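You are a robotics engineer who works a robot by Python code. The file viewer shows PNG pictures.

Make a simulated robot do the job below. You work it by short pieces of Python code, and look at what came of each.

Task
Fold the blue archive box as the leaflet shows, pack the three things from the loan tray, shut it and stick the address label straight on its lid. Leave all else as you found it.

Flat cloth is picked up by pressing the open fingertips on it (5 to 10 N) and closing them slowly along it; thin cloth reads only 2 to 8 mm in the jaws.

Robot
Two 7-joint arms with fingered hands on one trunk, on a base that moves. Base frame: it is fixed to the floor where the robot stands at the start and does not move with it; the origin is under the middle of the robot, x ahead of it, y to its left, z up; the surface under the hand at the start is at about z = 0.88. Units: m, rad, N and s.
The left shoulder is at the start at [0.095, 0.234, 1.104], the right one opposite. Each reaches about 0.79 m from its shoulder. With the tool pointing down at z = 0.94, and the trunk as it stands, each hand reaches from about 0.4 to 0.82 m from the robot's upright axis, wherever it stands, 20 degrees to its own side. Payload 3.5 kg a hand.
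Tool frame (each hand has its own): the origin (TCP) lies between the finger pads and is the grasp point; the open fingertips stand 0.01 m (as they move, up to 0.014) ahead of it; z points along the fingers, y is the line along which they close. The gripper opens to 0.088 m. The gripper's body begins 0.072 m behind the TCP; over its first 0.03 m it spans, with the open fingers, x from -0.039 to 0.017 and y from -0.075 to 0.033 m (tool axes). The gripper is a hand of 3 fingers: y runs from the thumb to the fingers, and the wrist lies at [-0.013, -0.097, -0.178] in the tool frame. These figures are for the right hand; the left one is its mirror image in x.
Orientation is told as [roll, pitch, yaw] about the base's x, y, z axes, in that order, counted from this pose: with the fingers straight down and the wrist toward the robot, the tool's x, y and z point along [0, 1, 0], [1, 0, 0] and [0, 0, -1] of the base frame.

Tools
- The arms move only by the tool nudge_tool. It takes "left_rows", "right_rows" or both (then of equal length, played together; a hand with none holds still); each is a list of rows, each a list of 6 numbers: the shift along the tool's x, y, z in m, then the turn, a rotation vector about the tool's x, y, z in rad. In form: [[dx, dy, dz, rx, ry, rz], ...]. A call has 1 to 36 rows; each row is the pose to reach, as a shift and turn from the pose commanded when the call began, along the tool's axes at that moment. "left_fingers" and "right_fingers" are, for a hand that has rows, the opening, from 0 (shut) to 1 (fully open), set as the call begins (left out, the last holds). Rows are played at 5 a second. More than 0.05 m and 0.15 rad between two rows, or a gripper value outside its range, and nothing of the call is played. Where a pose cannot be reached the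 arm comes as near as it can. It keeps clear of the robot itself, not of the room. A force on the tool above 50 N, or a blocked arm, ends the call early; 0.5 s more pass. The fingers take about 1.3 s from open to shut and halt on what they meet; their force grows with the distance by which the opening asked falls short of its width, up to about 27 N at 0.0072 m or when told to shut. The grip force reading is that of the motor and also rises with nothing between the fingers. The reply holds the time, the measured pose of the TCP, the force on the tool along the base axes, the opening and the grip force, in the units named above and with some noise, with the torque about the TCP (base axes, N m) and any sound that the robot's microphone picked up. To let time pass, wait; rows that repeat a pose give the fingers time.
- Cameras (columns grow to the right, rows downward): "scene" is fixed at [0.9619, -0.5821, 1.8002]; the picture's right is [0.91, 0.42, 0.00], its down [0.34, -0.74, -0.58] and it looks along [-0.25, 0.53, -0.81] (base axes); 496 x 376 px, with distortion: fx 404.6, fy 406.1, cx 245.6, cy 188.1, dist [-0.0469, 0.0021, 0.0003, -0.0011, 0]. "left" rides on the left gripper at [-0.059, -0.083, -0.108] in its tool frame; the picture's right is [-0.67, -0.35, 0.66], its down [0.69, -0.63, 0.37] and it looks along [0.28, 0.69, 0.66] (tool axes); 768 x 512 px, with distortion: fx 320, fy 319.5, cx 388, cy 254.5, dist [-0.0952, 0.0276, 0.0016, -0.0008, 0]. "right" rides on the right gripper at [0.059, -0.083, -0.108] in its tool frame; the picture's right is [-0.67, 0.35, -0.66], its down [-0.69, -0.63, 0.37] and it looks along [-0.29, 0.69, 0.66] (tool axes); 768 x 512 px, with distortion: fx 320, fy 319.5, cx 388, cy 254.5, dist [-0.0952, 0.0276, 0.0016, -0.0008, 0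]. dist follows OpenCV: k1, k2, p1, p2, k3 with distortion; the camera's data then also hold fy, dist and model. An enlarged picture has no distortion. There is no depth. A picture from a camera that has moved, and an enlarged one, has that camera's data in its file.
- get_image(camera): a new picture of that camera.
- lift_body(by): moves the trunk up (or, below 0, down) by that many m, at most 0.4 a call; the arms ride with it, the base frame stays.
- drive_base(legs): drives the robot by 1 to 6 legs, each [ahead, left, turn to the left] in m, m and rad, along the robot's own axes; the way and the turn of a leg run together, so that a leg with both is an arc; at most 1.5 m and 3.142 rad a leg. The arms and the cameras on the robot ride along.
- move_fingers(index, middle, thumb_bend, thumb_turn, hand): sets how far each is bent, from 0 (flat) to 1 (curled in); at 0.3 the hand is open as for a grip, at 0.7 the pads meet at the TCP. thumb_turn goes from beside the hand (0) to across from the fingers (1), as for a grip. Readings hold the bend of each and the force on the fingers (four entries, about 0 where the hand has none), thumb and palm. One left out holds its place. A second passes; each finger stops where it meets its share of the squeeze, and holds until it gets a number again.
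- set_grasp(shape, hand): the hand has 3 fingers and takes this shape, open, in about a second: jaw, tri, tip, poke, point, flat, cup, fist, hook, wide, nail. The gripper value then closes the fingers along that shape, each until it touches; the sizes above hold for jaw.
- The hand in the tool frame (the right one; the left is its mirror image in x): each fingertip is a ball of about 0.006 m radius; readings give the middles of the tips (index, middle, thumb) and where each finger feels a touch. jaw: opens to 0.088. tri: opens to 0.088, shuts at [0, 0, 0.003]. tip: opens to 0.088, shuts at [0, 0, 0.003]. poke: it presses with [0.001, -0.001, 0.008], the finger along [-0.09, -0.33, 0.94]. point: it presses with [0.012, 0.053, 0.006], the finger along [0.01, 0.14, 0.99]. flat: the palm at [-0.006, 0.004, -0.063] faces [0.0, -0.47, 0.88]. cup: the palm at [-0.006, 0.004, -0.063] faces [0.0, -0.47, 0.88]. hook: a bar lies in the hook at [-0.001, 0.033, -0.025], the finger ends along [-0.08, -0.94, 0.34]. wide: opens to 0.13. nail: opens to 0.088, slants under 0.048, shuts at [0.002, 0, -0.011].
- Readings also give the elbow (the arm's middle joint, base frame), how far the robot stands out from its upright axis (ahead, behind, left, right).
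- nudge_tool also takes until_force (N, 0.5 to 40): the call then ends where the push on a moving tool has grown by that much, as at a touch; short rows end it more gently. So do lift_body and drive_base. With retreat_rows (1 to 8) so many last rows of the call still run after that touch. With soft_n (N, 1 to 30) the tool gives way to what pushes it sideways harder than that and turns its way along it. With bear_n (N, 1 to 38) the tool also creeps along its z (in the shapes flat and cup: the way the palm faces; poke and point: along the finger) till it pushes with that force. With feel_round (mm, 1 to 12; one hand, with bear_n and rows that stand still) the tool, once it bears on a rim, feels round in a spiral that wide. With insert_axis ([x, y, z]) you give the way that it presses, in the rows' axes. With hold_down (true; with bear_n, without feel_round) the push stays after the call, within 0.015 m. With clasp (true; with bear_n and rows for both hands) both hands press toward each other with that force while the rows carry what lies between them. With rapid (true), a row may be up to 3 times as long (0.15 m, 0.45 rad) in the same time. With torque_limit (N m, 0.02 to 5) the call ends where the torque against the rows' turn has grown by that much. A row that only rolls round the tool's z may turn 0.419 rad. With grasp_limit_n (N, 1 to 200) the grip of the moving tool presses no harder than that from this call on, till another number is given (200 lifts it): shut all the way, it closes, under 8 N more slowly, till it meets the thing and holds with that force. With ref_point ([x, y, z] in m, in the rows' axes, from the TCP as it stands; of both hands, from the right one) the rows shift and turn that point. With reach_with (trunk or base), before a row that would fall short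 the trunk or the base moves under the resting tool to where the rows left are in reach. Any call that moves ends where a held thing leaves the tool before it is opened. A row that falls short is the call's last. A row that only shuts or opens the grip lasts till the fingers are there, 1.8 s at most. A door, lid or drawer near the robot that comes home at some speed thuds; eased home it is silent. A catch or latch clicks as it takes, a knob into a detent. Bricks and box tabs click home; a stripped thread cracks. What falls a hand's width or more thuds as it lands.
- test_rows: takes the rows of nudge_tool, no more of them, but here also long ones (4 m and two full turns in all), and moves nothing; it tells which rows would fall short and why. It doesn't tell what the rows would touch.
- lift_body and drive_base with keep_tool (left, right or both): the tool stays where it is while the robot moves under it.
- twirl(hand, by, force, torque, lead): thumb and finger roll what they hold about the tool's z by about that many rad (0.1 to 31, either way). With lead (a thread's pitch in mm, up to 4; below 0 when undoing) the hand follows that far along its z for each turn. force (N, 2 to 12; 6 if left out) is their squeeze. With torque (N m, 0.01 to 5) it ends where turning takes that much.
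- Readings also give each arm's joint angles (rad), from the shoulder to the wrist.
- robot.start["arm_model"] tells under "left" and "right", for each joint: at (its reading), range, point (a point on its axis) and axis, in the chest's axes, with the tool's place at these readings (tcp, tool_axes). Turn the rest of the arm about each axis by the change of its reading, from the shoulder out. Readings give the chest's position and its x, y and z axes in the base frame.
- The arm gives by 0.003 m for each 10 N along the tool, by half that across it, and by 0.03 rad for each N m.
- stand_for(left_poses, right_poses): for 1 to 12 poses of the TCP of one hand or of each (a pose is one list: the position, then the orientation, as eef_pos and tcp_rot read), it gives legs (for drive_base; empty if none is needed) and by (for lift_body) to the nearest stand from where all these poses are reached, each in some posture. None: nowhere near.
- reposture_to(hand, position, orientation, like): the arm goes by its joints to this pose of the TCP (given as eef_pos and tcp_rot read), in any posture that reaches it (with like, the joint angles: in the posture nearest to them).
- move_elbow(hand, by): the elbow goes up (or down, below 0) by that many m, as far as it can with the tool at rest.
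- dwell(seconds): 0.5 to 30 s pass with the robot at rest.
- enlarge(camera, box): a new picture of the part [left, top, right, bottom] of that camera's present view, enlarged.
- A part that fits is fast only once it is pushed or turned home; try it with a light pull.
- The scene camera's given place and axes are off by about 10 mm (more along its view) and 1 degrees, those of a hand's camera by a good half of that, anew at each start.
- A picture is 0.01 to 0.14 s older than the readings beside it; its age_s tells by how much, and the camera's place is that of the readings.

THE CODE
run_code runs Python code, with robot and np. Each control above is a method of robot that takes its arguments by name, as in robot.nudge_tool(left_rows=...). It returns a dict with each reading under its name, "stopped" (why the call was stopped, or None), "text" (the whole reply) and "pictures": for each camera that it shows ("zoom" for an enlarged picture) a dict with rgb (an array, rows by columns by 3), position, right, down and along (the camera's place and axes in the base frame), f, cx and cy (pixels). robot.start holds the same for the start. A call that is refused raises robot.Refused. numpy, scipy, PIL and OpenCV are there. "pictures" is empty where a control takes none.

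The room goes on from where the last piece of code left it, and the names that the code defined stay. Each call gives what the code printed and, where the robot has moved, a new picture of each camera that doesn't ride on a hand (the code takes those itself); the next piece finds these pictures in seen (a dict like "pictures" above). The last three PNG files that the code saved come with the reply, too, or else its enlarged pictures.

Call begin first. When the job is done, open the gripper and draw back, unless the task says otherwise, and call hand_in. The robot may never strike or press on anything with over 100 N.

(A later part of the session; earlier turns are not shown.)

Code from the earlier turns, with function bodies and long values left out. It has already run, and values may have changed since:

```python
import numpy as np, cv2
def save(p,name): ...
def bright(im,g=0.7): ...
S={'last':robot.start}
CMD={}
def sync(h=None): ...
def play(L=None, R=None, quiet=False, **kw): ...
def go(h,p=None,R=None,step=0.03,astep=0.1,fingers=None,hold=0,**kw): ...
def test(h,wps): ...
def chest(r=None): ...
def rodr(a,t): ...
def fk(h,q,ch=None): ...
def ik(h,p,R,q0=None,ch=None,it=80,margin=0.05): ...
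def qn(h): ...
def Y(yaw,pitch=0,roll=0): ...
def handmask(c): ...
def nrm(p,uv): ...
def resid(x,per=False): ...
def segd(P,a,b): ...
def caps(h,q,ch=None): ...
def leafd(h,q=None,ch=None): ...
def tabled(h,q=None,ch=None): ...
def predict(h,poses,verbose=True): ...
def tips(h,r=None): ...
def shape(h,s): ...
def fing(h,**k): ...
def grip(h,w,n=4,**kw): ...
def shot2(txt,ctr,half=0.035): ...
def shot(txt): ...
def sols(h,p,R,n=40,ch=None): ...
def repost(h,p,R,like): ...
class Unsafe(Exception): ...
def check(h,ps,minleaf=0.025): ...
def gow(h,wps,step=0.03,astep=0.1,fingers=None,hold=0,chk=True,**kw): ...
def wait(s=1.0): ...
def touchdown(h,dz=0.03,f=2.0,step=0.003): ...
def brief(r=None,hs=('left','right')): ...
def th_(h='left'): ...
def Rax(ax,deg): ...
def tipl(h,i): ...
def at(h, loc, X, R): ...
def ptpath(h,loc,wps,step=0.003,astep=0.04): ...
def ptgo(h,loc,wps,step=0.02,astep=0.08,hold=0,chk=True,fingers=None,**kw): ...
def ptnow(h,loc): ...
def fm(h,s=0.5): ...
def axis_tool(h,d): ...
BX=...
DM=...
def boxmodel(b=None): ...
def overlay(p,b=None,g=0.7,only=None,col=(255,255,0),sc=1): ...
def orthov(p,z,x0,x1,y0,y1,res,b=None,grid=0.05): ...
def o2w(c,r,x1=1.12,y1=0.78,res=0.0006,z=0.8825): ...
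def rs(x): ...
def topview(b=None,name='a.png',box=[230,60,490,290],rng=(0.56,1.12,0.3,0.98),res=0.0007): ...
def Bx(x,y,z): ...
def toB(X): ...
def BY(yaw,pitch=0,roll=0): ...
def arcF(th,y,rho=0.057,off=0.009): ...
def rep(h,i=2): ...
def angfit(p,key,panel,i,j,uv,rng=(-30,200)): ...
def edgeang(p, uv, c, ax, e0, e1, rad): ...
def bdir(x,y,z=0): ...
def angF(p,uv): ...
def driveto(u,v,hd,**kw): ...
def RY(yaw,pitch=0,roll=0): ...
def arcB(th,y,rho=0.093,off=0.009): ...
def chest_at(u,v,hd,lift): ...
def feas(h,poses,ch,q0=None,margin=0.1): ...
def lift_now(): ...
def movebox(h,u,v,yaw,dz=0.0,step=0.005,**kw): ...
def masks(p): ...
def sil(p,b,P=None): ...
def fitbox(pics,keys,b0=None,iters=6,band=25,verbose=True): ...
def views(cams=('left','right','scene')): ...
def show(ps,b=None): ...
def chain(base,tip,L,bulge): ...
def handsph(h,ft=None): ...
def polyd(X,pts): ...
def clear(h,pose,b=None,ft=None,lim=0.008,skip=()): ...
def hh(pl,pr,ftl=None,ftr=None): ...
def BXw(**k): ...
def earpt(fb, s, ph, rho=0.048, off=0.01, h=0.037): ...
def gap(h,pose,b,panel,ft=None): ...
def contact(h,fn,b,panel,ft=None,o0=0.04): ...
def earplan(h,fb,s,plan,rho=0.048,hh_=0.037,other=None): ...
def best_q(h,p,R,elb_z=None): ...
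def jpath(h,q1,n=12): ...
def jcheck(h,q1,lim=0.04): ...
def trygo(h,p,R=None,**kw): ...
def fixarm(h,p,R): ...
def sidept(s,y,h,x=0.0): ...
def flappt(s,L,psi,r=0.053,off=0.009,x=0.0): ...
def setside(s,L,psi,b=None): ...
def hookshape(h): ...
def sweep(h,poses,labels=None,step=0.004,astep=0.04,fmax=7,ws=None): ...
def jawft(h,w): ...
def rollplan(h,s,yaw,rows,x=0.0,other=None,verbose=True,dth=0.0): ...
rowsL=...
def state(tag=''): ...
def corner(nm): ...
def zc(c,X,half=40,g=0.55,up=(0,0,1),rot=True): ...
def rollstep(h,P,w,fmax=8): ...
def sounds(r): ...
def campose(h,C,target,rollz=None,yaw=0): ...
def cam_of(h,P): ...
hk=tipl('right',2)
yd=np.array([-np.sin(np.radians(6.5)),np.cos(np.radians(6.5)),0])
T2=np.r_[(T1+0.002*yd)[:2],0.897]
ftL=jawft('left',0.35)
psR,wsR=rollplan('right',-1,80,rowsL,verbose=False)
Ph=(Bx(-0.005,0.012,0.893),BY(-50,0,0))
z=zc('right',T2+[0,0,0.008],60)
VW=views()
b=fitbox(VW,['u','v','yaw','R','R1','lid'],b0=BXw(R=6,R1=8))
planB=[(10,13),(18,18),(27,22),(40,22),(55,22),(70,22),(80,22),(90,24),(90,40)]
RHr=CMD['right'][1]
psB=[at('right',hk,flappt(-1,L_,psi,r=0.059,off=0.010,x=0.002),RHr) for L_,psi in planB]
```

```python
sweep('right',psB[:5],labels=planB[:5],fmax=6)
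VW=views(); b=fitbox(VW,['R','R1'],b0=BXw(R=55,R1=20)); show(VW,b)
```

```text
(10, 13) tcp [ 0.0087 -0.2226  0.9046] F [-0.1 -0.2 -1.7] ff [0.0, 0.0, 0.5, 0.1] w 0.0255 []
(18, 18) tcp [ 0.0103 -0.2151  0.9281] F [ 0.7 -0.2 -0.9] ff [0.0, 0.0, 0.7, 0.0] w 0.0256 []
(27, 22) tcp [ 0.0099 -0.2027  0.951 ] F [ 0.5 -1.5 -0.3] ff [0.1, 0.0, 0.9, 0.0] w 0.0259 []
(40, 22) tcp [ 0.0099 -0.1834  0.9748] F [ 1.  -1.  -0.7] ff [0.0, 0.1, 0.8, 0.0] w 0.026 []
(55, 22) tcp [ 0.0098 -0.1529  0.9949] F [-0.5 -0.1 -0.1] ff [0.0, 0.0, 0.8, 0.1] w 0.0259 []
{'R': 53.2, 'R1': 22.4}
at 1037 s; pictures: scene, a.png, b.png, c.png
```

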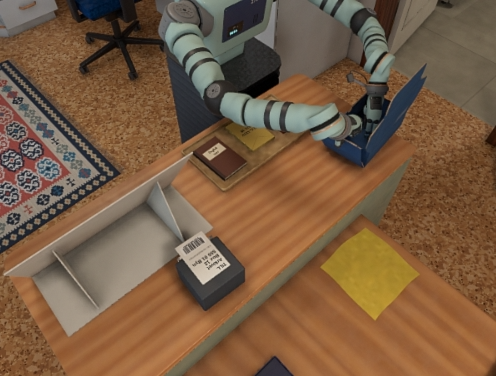

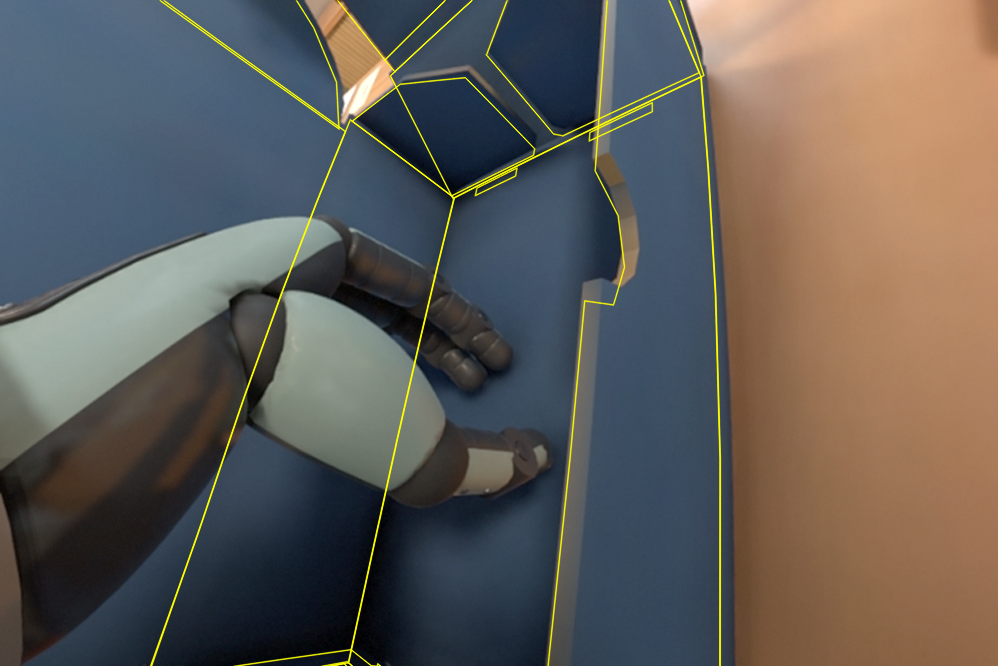

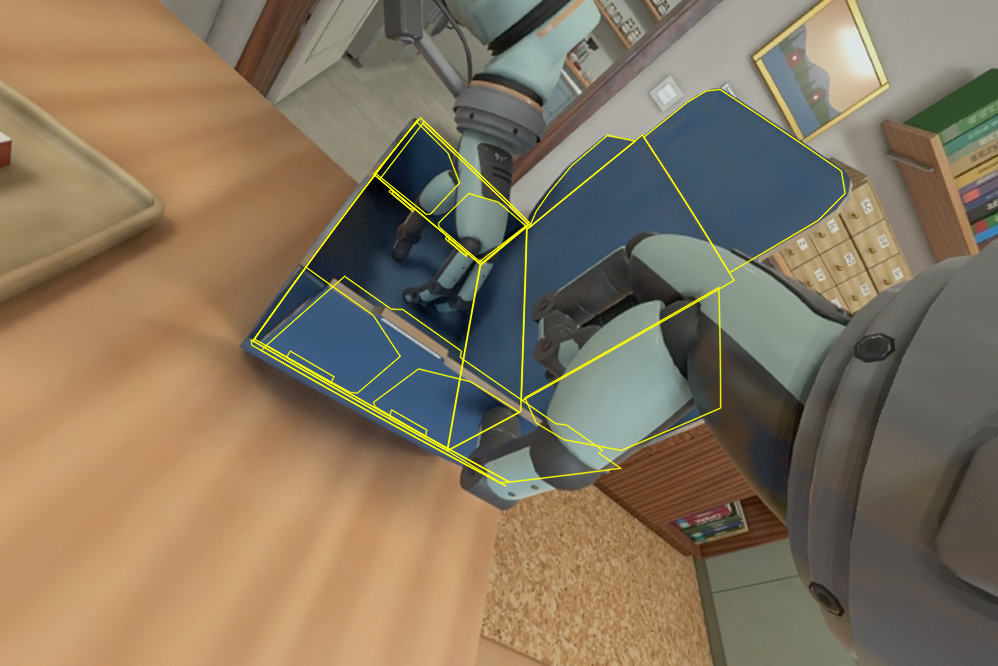

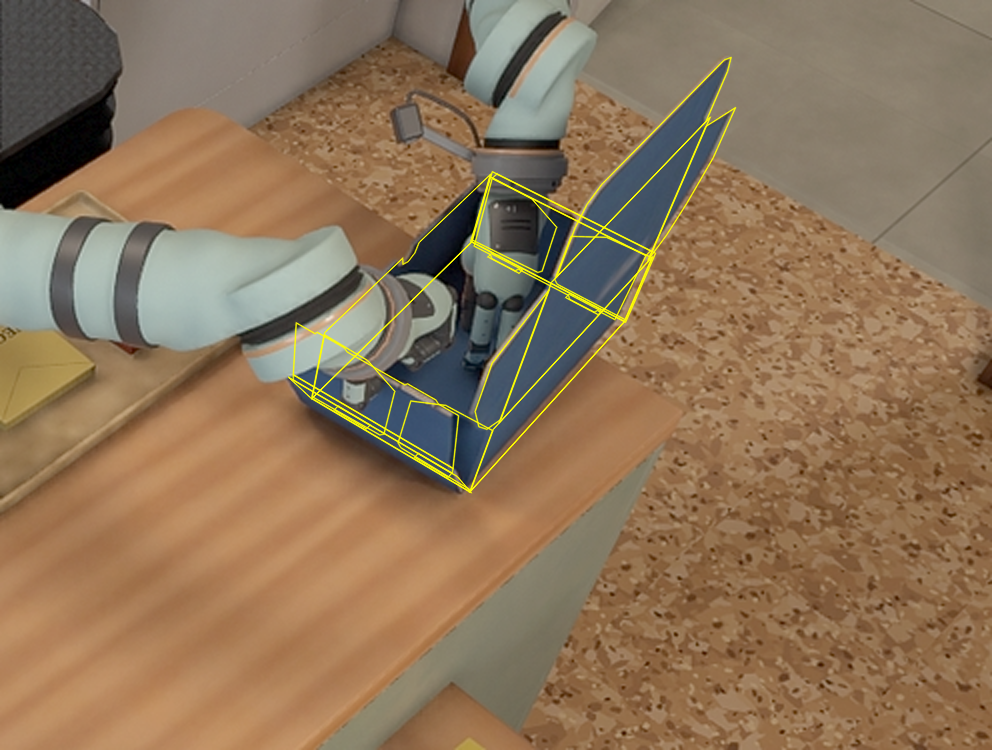

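```python
sweep('right',psB[5:],labels=planB[5:],fmax=4)
VW=views(); b=fitbox(VW,['R','R1','lid'],b0=BXw(R=90,R1=40)); show(VW,b)
```

```text
(70, 22) tcp [ 0.0092 -0.119   1.0096] F [ 0.4 -0.3 -1.3] ff [0.1, 0.0, 0.7, 0.0] w 0.0259 []
(80, 22) tcp [ 0.0098 -0.0979  1.0125] F [-0.3 -0.2  0.1] ff [0.0, 0.1, 0.6, 0.0] w 0.0258 []
(90, 24) tcp [ 0.0108 -0.0728  1.0114] F [-0.3 -1.   0.7] ff [0.0, 0.0, 1.1, 0.0] w 0.026 []
(90, 40) tcp [ 0.0108 -0.0554  1.0058] F [ 0.6 -0.9  1.5] ff [0.1, 0.1, 1.6, 0.0] w 0.0258 []
{'R': 87.7, 'R1': 34.8, 'lid': 0.5}
at 1045 s; pictures: scene, a.png, b.png, c.png
```

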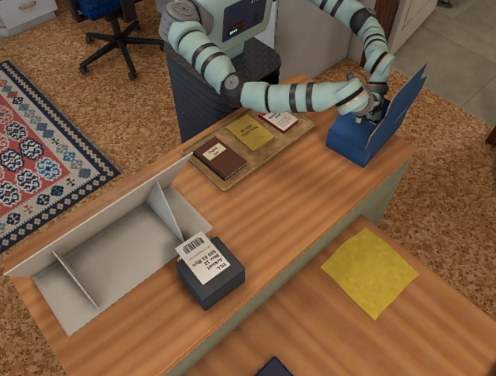

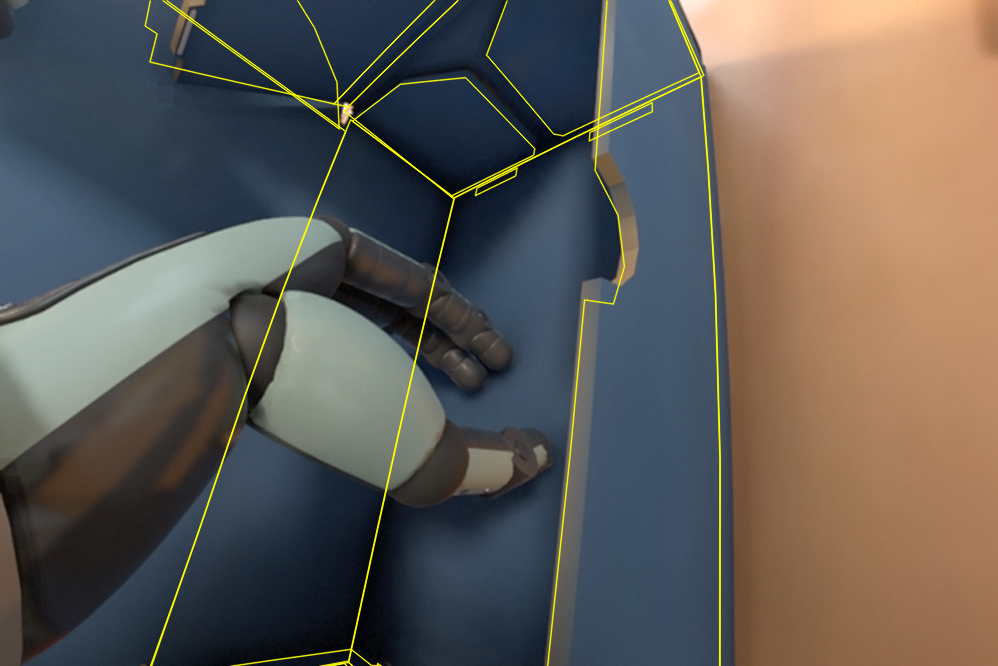

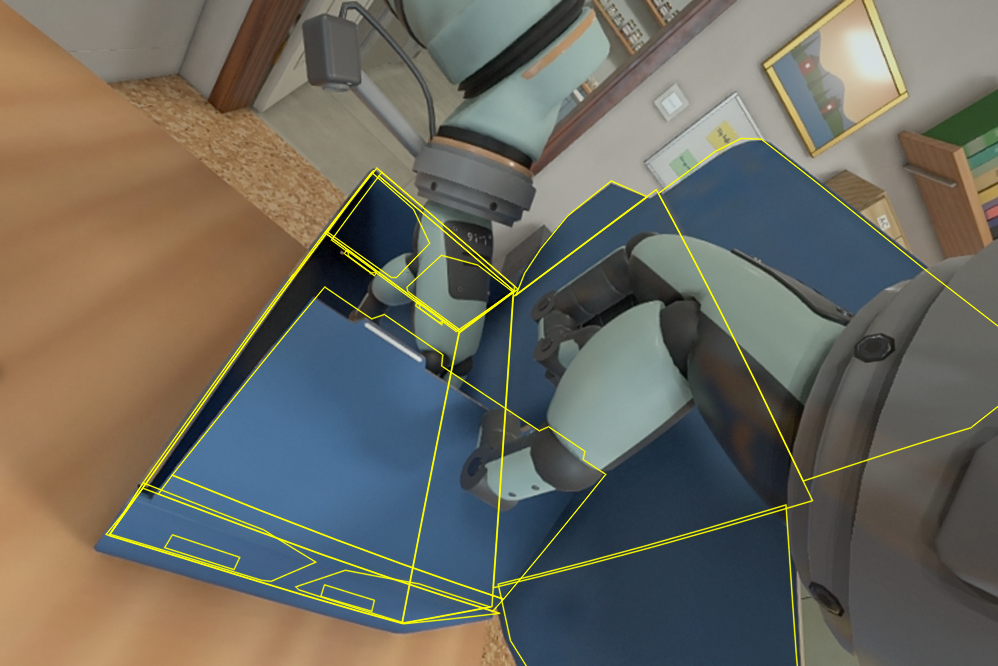

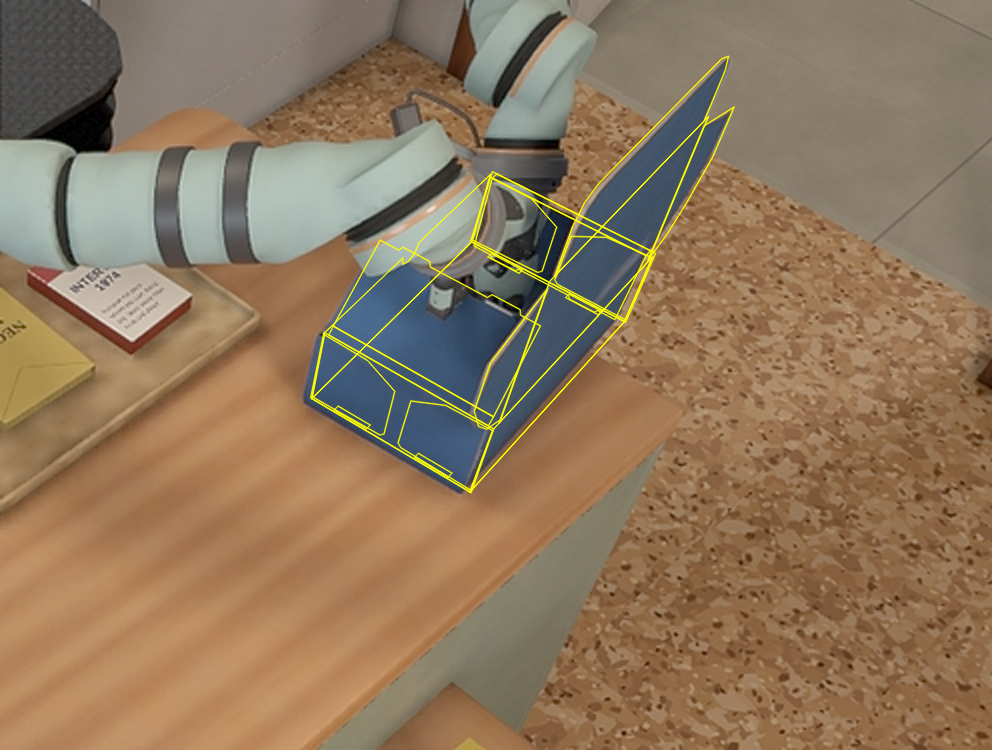

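```python
back=[(88,24),(76,20),(64,15),(52,10),(42,6)]
psK=[at('right',hk,flappt(-1,L_,psi,r=0.056,off=0.010,x=0.002),RHr) for L_,psi in back]
gow('right',psK,step=0.006,quiet=True)
gow('right',[(CMD['right'][0]-0.04*yd,None),(CMD['right'][0]-0.08*yd+[0,0,0.03],None)],step=0.015,quiet=True)
shape('right','jaw'); grip('right',1.0,n=8,quiet=True); wait(1.0)
VW=views(); b=fitbox(VW,['u','v','yaw','R','R1','lid'],b0=BXw(R=57,R1=10)); show(VW,b); brief(); print(S['last']['right_fingertips'])
```

```text
{'u': 0.7261, 'v': 0.6791, 'yaw': 6.3, 'R': 51.2, 'R1': 4.0, 'lid': 0.2}
  l p [0.7215 0.6906 0.8924] rpy [  0.4  -0.1 -44.1] F [-1.5  2.5 16.8] w 0.0284 ff [2.6, 1.4, 12.0, 0.1]  touch [[0.7297, 0.6716, 0.8822], [0.7396, 0.6819, 0.8822], [0.7022, 0.7044, 0.8818]]
  r p [0.7657 0.4142 0.9935] rpy [  0.  -12.1  84.2] F [-0.6 -0.6 -0.4] w 0.086 ff [0.1, 0.0, 0.1, 0.1] 
[[0.0045, 0.0486, 0.0029], [-0.009, 0.0499, 0.0034], [-0.0002, -0.0502, 0.0006]]
at 1057 s; pictures: scene, a.png, b.png, c.png
```

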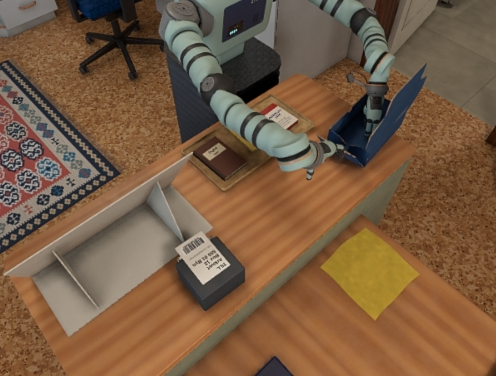

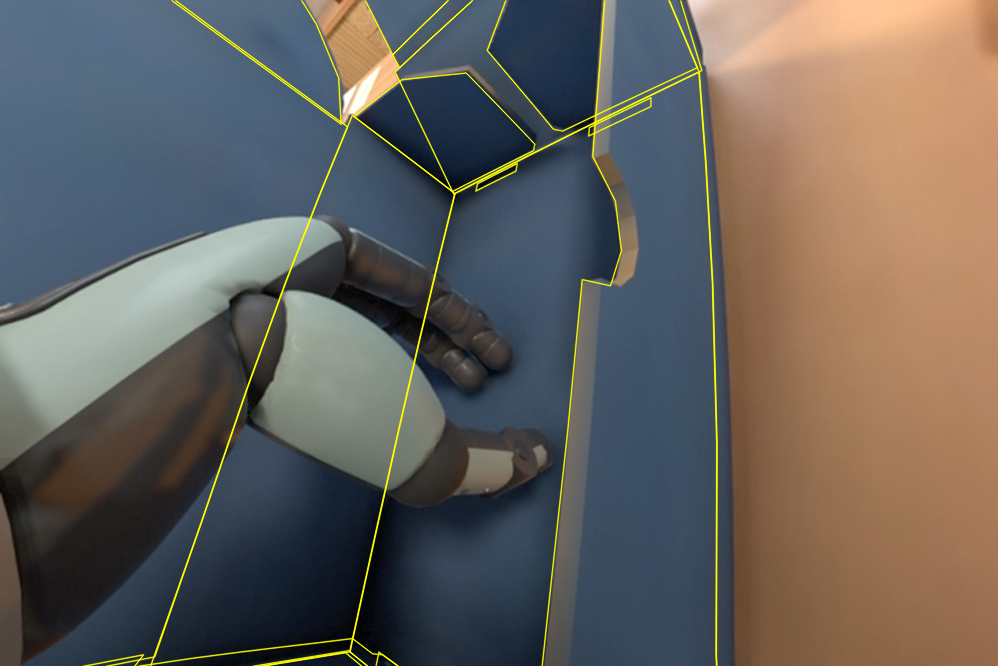

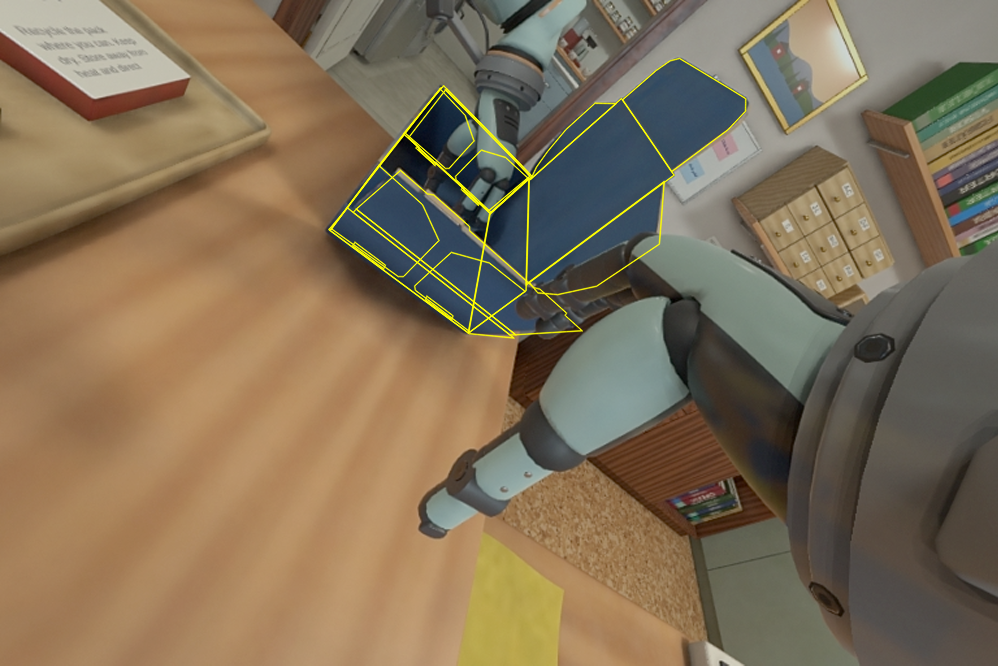

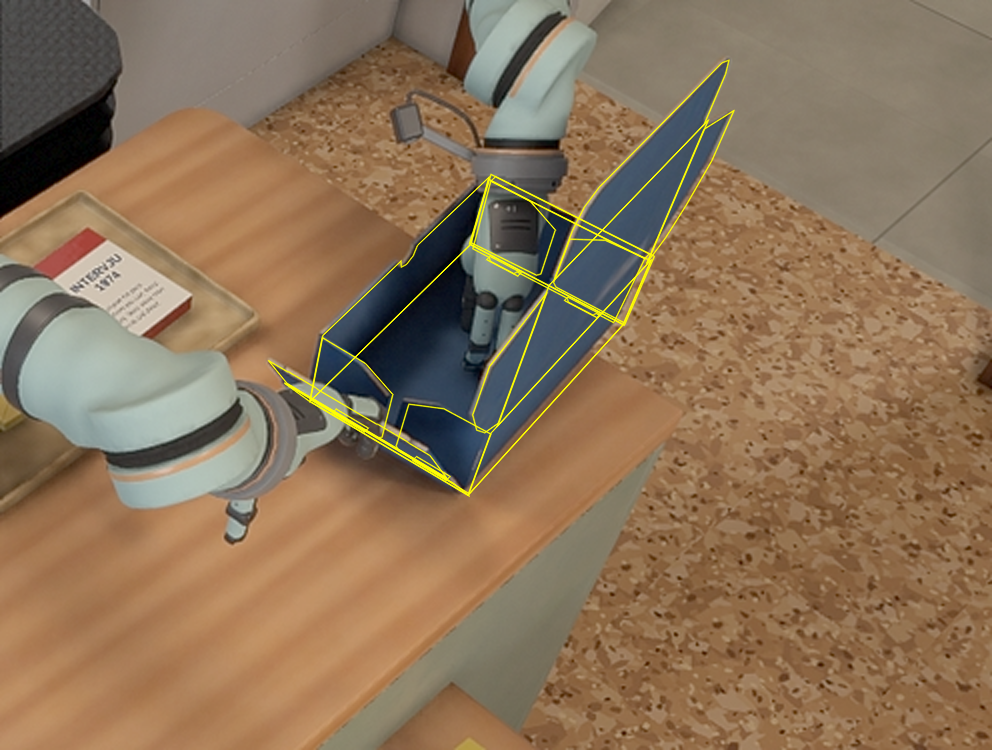

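```python
BX.update(u=0.7255,v=0.681,yaw=6.3,lid=0.2,R=51,R1=4)
rowsR=[(40,4,0.05,(-45,1.0)),(50,8,0.05,(-45,1.0)),(58,22,0.05,(-45,1.0)),(70,30,0.05,(-45,1.0)),(82,36,0.05,(-42,1.0)),(90,48,0.05,(-40,0.95)),(90,60,0.05,(-38,0.88))]+rowsL[5:]
psR,wsR=rollplan('right',-1,82,rowsR,other=CMD['left'])
print(test('right',psR)[:30]); predict('right',psR)
```

```text
40 4 pitch -45 w 1.0 {'R2': ('mid1', -7)} (181, 'idx0', 'idx2')
50 8 pitch -45 w 1.0 {'R2': ('mid1', -3)} (164, 'idx0', 'idx2')
58 22 pitch -45 w 1.0 {'R2': ('idx2', -1)} (141, 'idx0', 'idx2')
70 30 pitch -45 w 1.0 {'R2': ('idx2', -1)} (113, 'idx0', 'idx2')
82 36 pitch -42 w 1.0 {'R2': ('idx2', -1)} (83, 'palm', 'idx2')
90 48 pitch -40 w 0.95 {'R2': ('idx2', -1)} (56, 'palm', 'mid2')
90 60 pitch -38 w 0.88 {'R2': ('idx2', -1)} (45, 'palm', 'mid2')
90 72 pitch -32 w 0.75 {'R2': ('idx2', 0)} (36, 'idx0', 'mid2')
90 88 pitch -26 w 0.68 {'eFR': ('th2', 1), 'R': ('th2', 1), 'R2': ('idx2', 0)} (26, 'idx0', 'mid2')
90 103 pitch -16 w 0.65 {'eFR': ('th2', 1), 'R': ('th2', 1), 'R2': ('mid2', 0)} (17, 'idx0', 'mid1')
90 118 pitch -8 w 0.6 {'eFR': ('th2', 1), 'R': ('th2', 1), 'R2': ('mid2', 0)} (15, 'idx0', 'mid1')
90 132 pitch -1 w 0.53 {'eFR': ('th2', 0), 'R': ('th2', 0), 'R2': ('mid2', -1)} (15, 'idx0', 'mid0')
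90 145 pitch 4 w 0.45 {'eFR': ('th2', 0), 'R': ('th2', 0), 'R2': ('mid2', -1)} (17, 'idx0', 'mid0')
90 157 pitch 8 w 0.36 {'eFR': ('th2', 0), 'R': ('th2', 0), 'R2': ('mid2', -1)} (22, 'idx0', 'mid0')
90 168 pitch 8 w 0.27 {'eFR': ('th2', 0), 'R': ('th2', 0), 'R2': ('mid2', -1)} (29, 'idx0', 'mid0')
90 177 pitch 10 w 0.19 {'eFR': ('th2', 0), 'R': ('th2', 0), 'R2': ('mid2', -1)} (32, 'idx0', 'mid0')
right hand would fall short: r
  pred right leaf (0.087, 'fore') table (0.045, 'cam') err 0.0167 q [ 1.5   0.48 -0.94  0.82  2.14 -1.66 -0.47]
at 1057 s; pictures: scene
```

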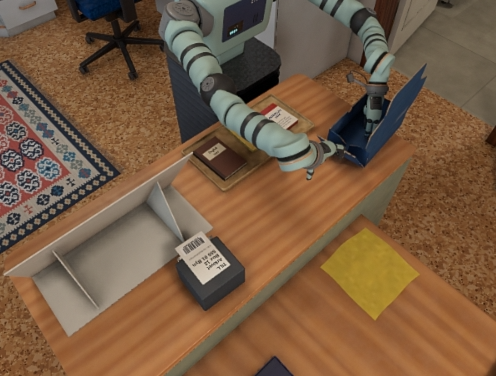

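```python
print(test('right',psR)[:600])
for hy in (76,70):
    ps_,ws_=rollplan('right',-1,hy,rowsR,verbose=False)
    print(hy,test('right',ps_)[:300]); predict('right',ps_)
```

```text
right hand would fall short: row 1, 2 (row 1: the arm is stretched; short by 0.035 m and 0.279 rad; another posture of the arm reaches the last pose; with reach_with the robot looks for a place from which the rows are in reach)
right fingertips at the last pose, as now bent (base frame): [[0.911, 0.303, 0.903], [0.925, 0.299, 0.903], [0.877, 0.213, 0.922]]
76 every row is in reach
right fingertips at the last pose, as now bent (base frame): [[0.915, 0.302, 0.904], [0.928, 0.296, 0.903], [0.871, 0.215, 0.922]]
  pred right leaf (0.072, 'fore') table (0.043, 'cam') err 0.0002 q [ 1.47  0.51 -0.92  0.91  2.07 -1.61 -0.35]
70 every row is in reach
right fingertips at the last pose, as now bent (base frame): [[0.918, 0.3, 0.904], [0.93, 0.293, 0.904], [0.866, 0.219, 0.921]]
  pred right leaf (0.056, 'fore') table (0.033, 'fore') err 0.0002 q [ 1.46  0.55 -0.95  0.99  2.03 -1.54 -0.23]
at 1057 s; pictures: scene
```

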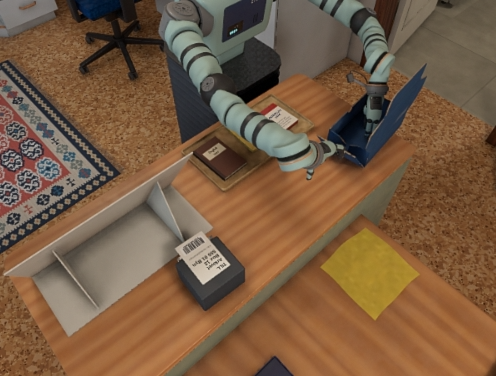

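```python
rowsR=[(44,4,0.056,(-40,1.0)),(52,10,0.054,(-42,1.0)),(58,22,0.052,(-43,1.0)),(70,30,0.05,(-43,1.0)),(82,36,0.05,(-42,1.0)),(90,48,0.05,(-40,0.95)),(90,60,0.05,(-38,0.88))]+rowsL[5:]
psR=[];wsR=[]
for i,row in enumerate(rowsR):
    p_,w_=rollplan('right',-1,76+min(max(i-3,0),5)*1.6,[row],verbose=False); psR+=p_; wsR+=w_
print(test('right',psR)[:30]); predict('right',psR)
pre=(psR[0][0]-0.03*yd,psR[0][1])
print(clear('right',pre,lim=0.02))
gow('right',[(pre[0]+[0,0,0.03],pre[1]),pre],step=0.015,quiet=True)
sync('right')
sweep('right',psR[:9],labels=[r_[:2] for r_ in rowsR[:9]],ws=wsR[:9],fmax=5)
save(bright(zc('left',Bx(0.0,-0.09,0.94),110)['rgb'],0.5),'a.png'); save(bright(zc('right',Bx(0.064,-0.112,0.95),45)['rgb'],0.5),'b.png');save(bright(zc('right',Bx(-0.064,-0.108,0.95),45)['rgb'],0.5),'c.png')
```

```text
every row is in reach
right fi
  pred right leaf (0.065, 'fore') table (0.061, 'fore') err 0.0001 q [ 1.49  0.45 -0.88  0.79  2.11 -1.72 -0.5 ]
{}
(44, 4) tcp [-0.0126 -0.2502  0.9423] F [ 0.4 -0.  -1. ] ff [0.0, 0.1, 0.1, 0.1] w 0.086 []
(52, 10) tcp [-0.012  -0.2278  0.9579] F [0.7 0.5 0.9] ff [0.1, 0.0, 0.0, 0.0] w 0.086 []
(58, 22) tcp [-0.0119 -0.205   0.9668] F [0.4 0.7 0.6] ff [0.2, 0.1, 0.1, 0.0] w 0.086 []
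(70, 30) tcp [-0.0132 -0.1723  0.975 ] F [-0.6 -0.3  0.7] ff [0.3, 0.0, 0.1, 0.1] w 0.0854 []
(82, 36) tcp [-0.011  -0.1413  0.977 ] F [ 1.  -0.   0.2] ff [0.7, 0.0, 0.1, 0.0] w 0.0875 []
(90, 48) tcp [-0.0101 -0.1142  0.9703] F [ 1.1 -1.7  0.2] ff [0.3, 1.4, 0.0, 0.1] w 0.0781 []
(90, 60) tcp [-0.0099 -0.1059  0.9684] F [ 0.2 -1.4  1.3] ff [0.0, 1.9, 0.0, 0.1] w 0.079 []
(90, 72) tcp [-0.0083 -0.0966  0.9661] F [-0.4 -1.   0.8] ff [0.0, 1.4, 0.0, 0.0] w 0.0662 []
(90, 88) tcp [-0.0068 -0.0881  0.9574] F [ 1.  -1.3  1.8] ff [0.1, 1.3, 0.4, 0.0] w 0.0587 []
at 1077 s; pictures: scene, a.png, b.png, c.png
```

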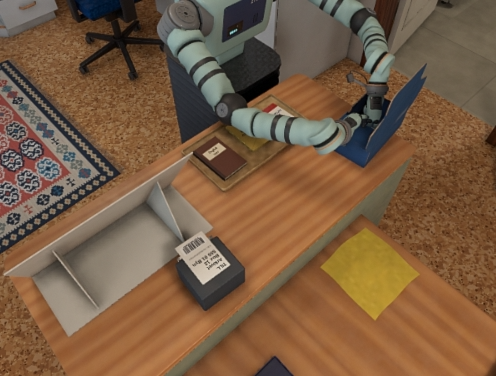

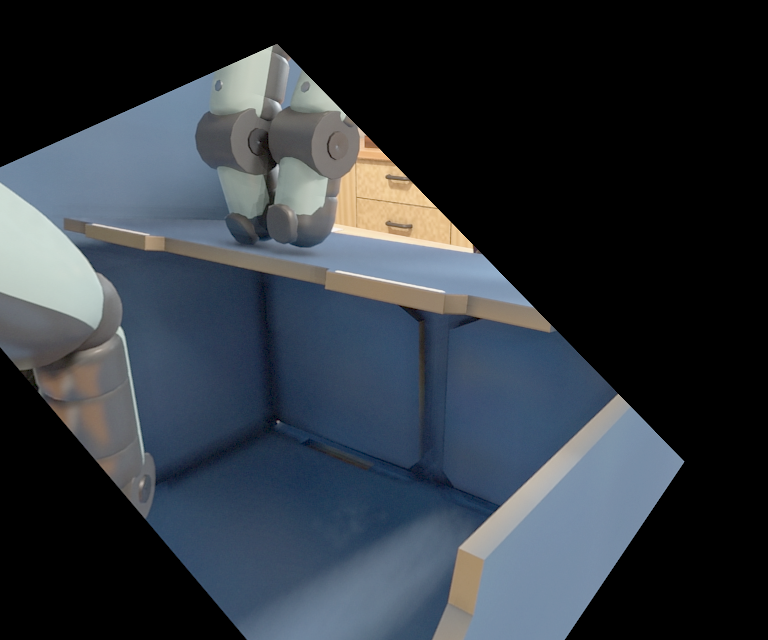

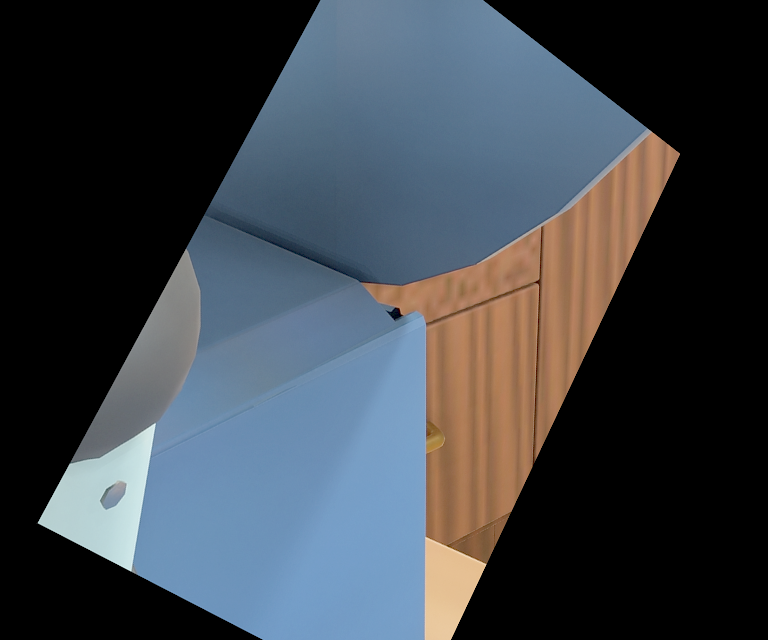

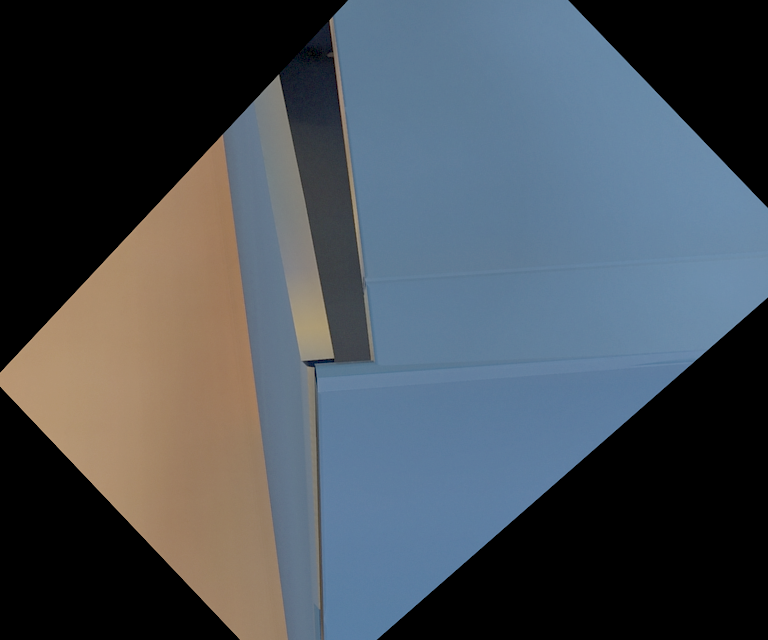

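```python
sweep('right',psR[9:13],labels=[r_[:2] for r_ in rowsR[9:13]],ws=wsR[9:13],fmax=5)
print([np.round(toB(t),4) for t in tips('right')])
save(bright(zc('left',Bx(0.0,-0.09,0.92),110)['rgb'],0.5),'a.png'); save(bright(zc('right',Bx(0.064,-0.112,0.95),45)['rgb'],0.5),'b.png');save(bright(zc('right',Bx(-0.064,-0.108,0.95),45)['rgb'],0.5),'c.png')
```

```text
(90, 103) tcp [-0.0079 -0.0887  0.9494] F [-0.6 -2.2  1.1] ff [1.2, 0.5, 2.8, 0.1] w 0.052 []
(90, 118) tcp [-0.0068 -0.0884  0.9395] F [ 0.1 -0.2  1.6] ff [0.0, 1.5, 1.0, 0.1] w 0.0538 []
(90, 132) tcp [-0.0078 -0.0913  0.933 ] F [-0.  -1.7  2.1] ff [0.1, 1.1, 2.4, 0.0] w 0.0421 []
(90, 145) tcp [-0.0062 -0.094   0.9272] F [-0.5 -1.5  2.2] ff [0.1, 1.2, 1.7, 0.0] w 0.039 []
[array([-0.0088, -0.07  ,  0.9228]), array([ 0.0051, -0.0686,  0.922 ]), array([-0.0087, -0.121 ,  0.9282])]
at 1083 s; pictures: scene, a.png, b.png, c.png
```

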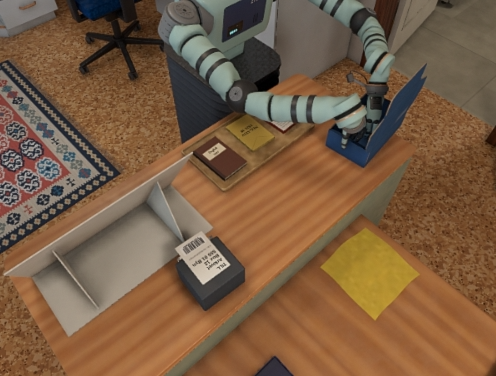

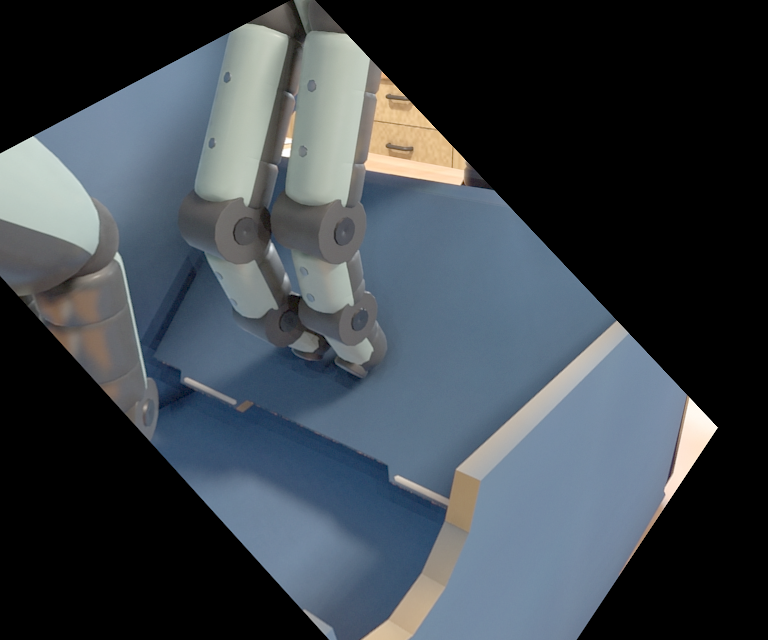

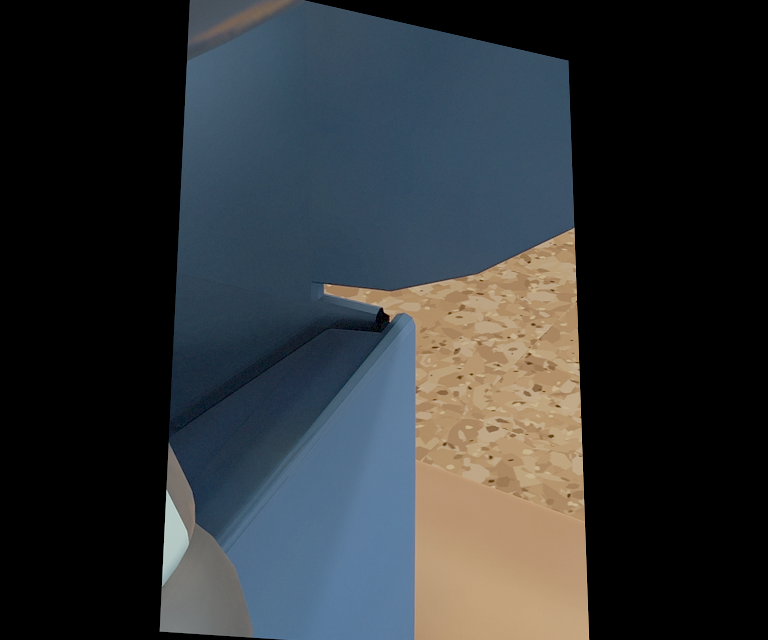

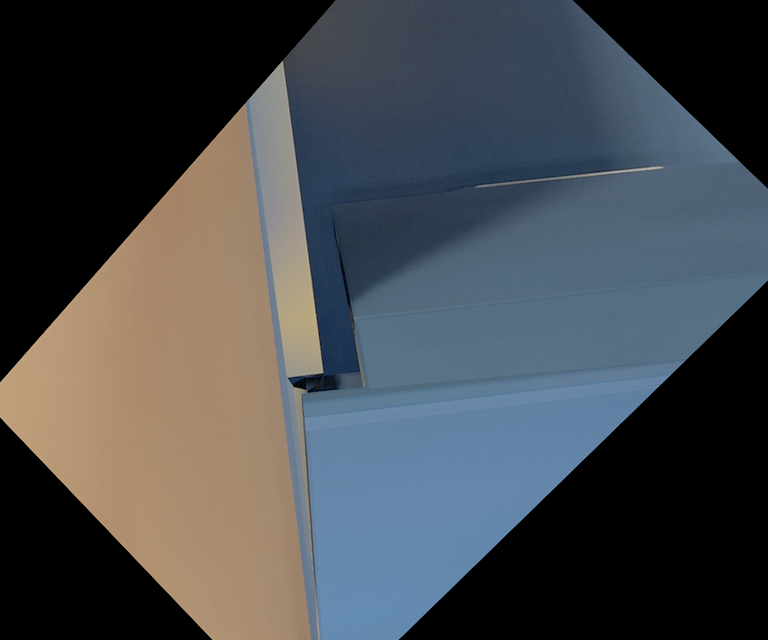

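```python
for P,w in ((psR[13],wsR[13]),((Bx(-0.005,-0.1035,0.916),BY(86,8,0)),0.26),((Bx(-0.005,-0.107,0.914),BY(87,8,0)),0.17)):
    for k in range(2):
        r=go('right',P[0],P[1],step=0.002,astep=0.03,fingers=float(w),hold=2,chk=False,grasp_limit_n=12)
        print('   tips',[np.round(toB(t),4) for t in tips('right')],sounds(r))
        if not r['stopped']: break
    if sounds(r) or max(r['right_finger forces'])>9: break
save(bright(zc('left',Bx(0.0,-0.1,0.90),90)['rgb'],0.5),'a.png'); save(bright(zc('right',Bx(0.064,-0.112,0.95),45)['rgb'],0.5),'b.png');save(bright(zc('right',Bx(-0.064,-0.108,0.95),45)['rgb'],0.5),'c.png')
```

```text
r p [0.7307 0.5842 0.9201] rpy [ 0.   7.8 90.7] F [ 0.6 -0.3  2.2] w 0.0316 ff [0.2, 1.3, 1.5, 0.0]  touch [None, [0.7429, 0.603, 0.9086], [0.7306, 0.5663, 0.9204]]
   tips [array([-0.008 , -0.0756,  0.9143]), array([ 0.005 , -0.0764,  0.9137]), array([-0.0078, -0.1199,  0.9215])] []
  r p [0.7318 0.5788 0.9187] rpy [ 0.1  8.1 92.5] F [-0.  -0.4  4.8] w 0.0224 ff [2.0, 1.6, 3.2, 0.0]  touch [[0.7269, 0.589, 0.9121], [0.7422, 0.5908, 0.9105], [0.7324, 0.5654, 0.9182]]
   tips [array([-0.009 , -0.0881,  0.9137]), array([ 0.0059, -0.087 ,  0.9146]), array([-0.0056, -0.1197,  0.919 ])] []
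  r p [0.7308 0.5775 0.9165] rpy [ 0.   7.6 93.5] F [-0.1  2.7  5.2] w 0.0217 ff [7.8, 4.8, 8.7, 0.0]  touch [[0.725, 0.5885, 0.9104], [0.7415, 0.5917, 0.9063], [0.7305, 0.5656, 0.9162]]
   tips [array([-0.0104, -0.0892,  0.9116]), array([ 0.0045, -0.0869,  0.9109]), array([-0.0071, -0.1198,  0.9172])] []
at 1088 s; pictures: scene, a.png, b.png, c.png
```

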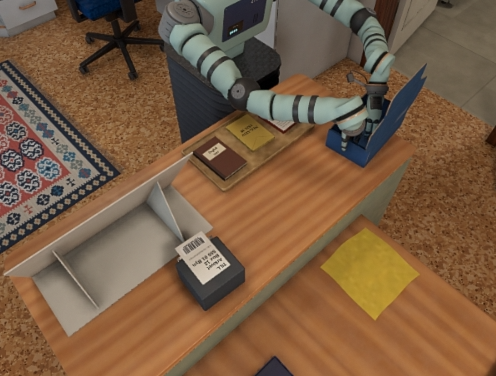

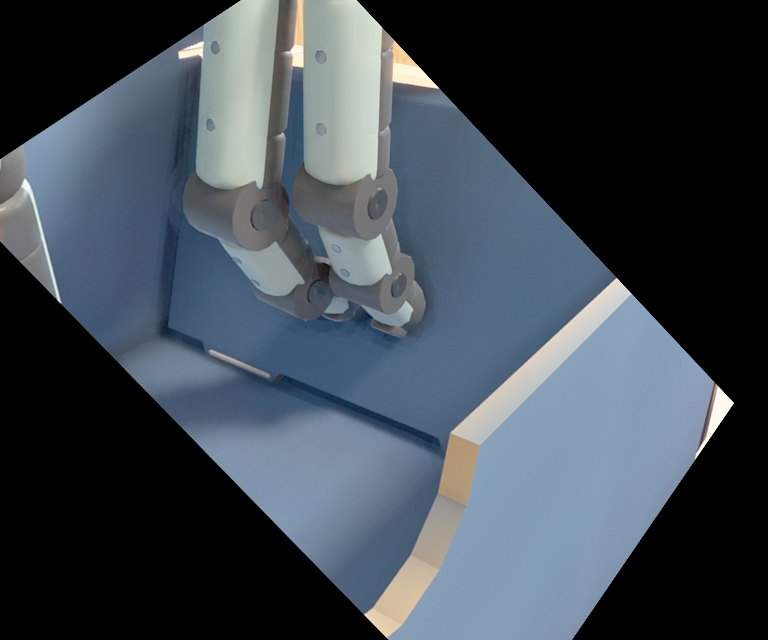

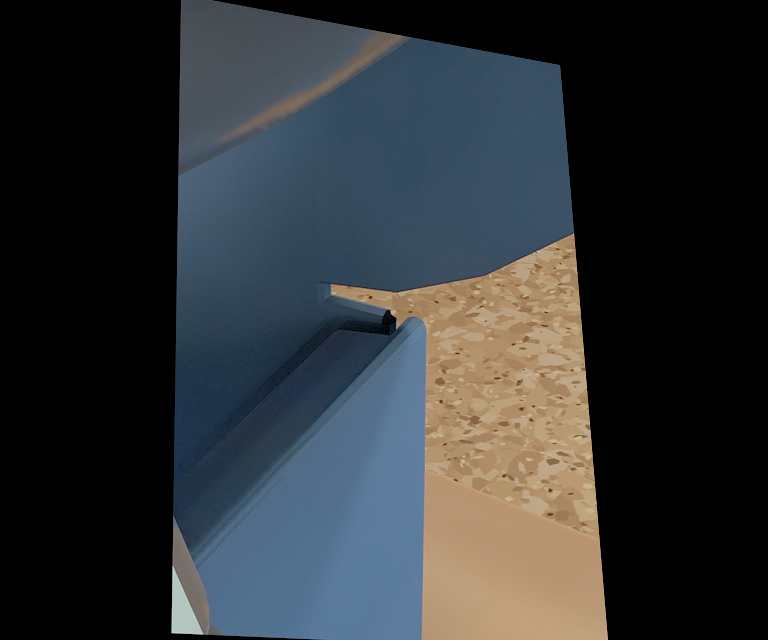

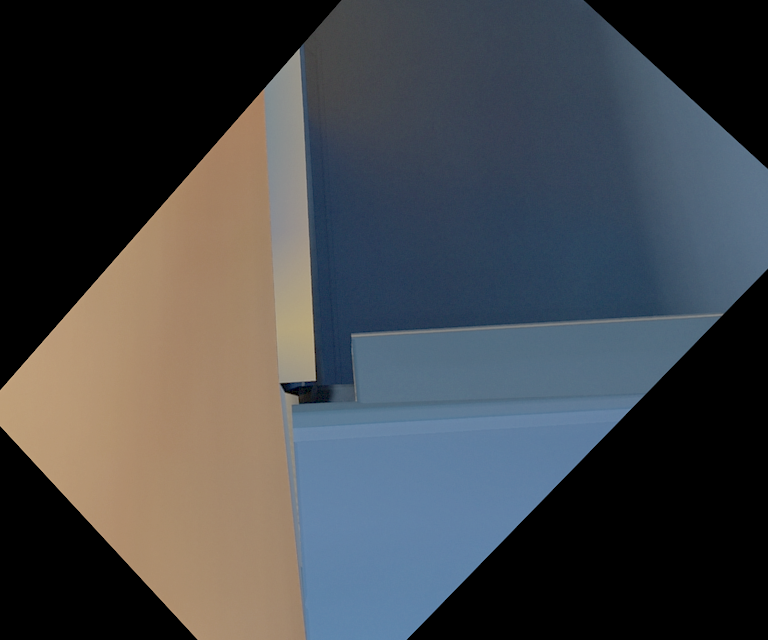

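```python
sync('right')
for lim,dz in ((12,0.003),(18,0.001)):
    r=go('right',CMD['right'][0]+[0,0,dz]-0.001*yd,None,step=0.001,fingers=0.05,hold=4,chk=False,grasp_limit_n=lim)
    print('   tips',[np.round(toB(t),4) for t in tips('right')],sounds(r))
    if sounds(r): break
save(bright(zc('left',Bx(0.0,-0.1,0.90),90)['rgb'],0.5),'a.png'); save(bright(zc('right',Bx(0.064,-0.112,0.95),45)['rgb'],0.5),'b.png')
```

```text
r p [0.7296 0.5766 0.9165] rpy [ 0.1  7.6 93.6] F [1.3 3.9 1.7] w 0.0211 ff [7.2, 5.4, 8.2, 0.0]  touch [[0.7247, 0.5874, 0.9099], [0.7404, 0.5897, 0.9064], [0.7296, 0.5665, 0.9166]]
   tips [array([-0.0117, -0.09  ,  0.9116]), array([ 0.0022, -0.0883,  0.9115]), array([-0.0076, -0.12  ,  0.9166])] []
  r p [0.7305 0.5756 0.9175] rpy [ 0.2  7.6 93.6] F [-0.9  5.2  0.1] w 0.0196 ff [10.7, 6.7, 12.3, 0.0]  touch [[0.7254, 0.5868, 0.9118], [0.7417, 0.5889, 0.9084], [0.7309, 0.5653, 0.918]]
   tips [array([-0.011 , -0.0912,  0.9126]), array([ 0.0029, -0.0894,  0.9125]), array([-0.0073, -0.1198,  0.9175])] []
at 1091 s; pictures: scene, a.png, b.png
```

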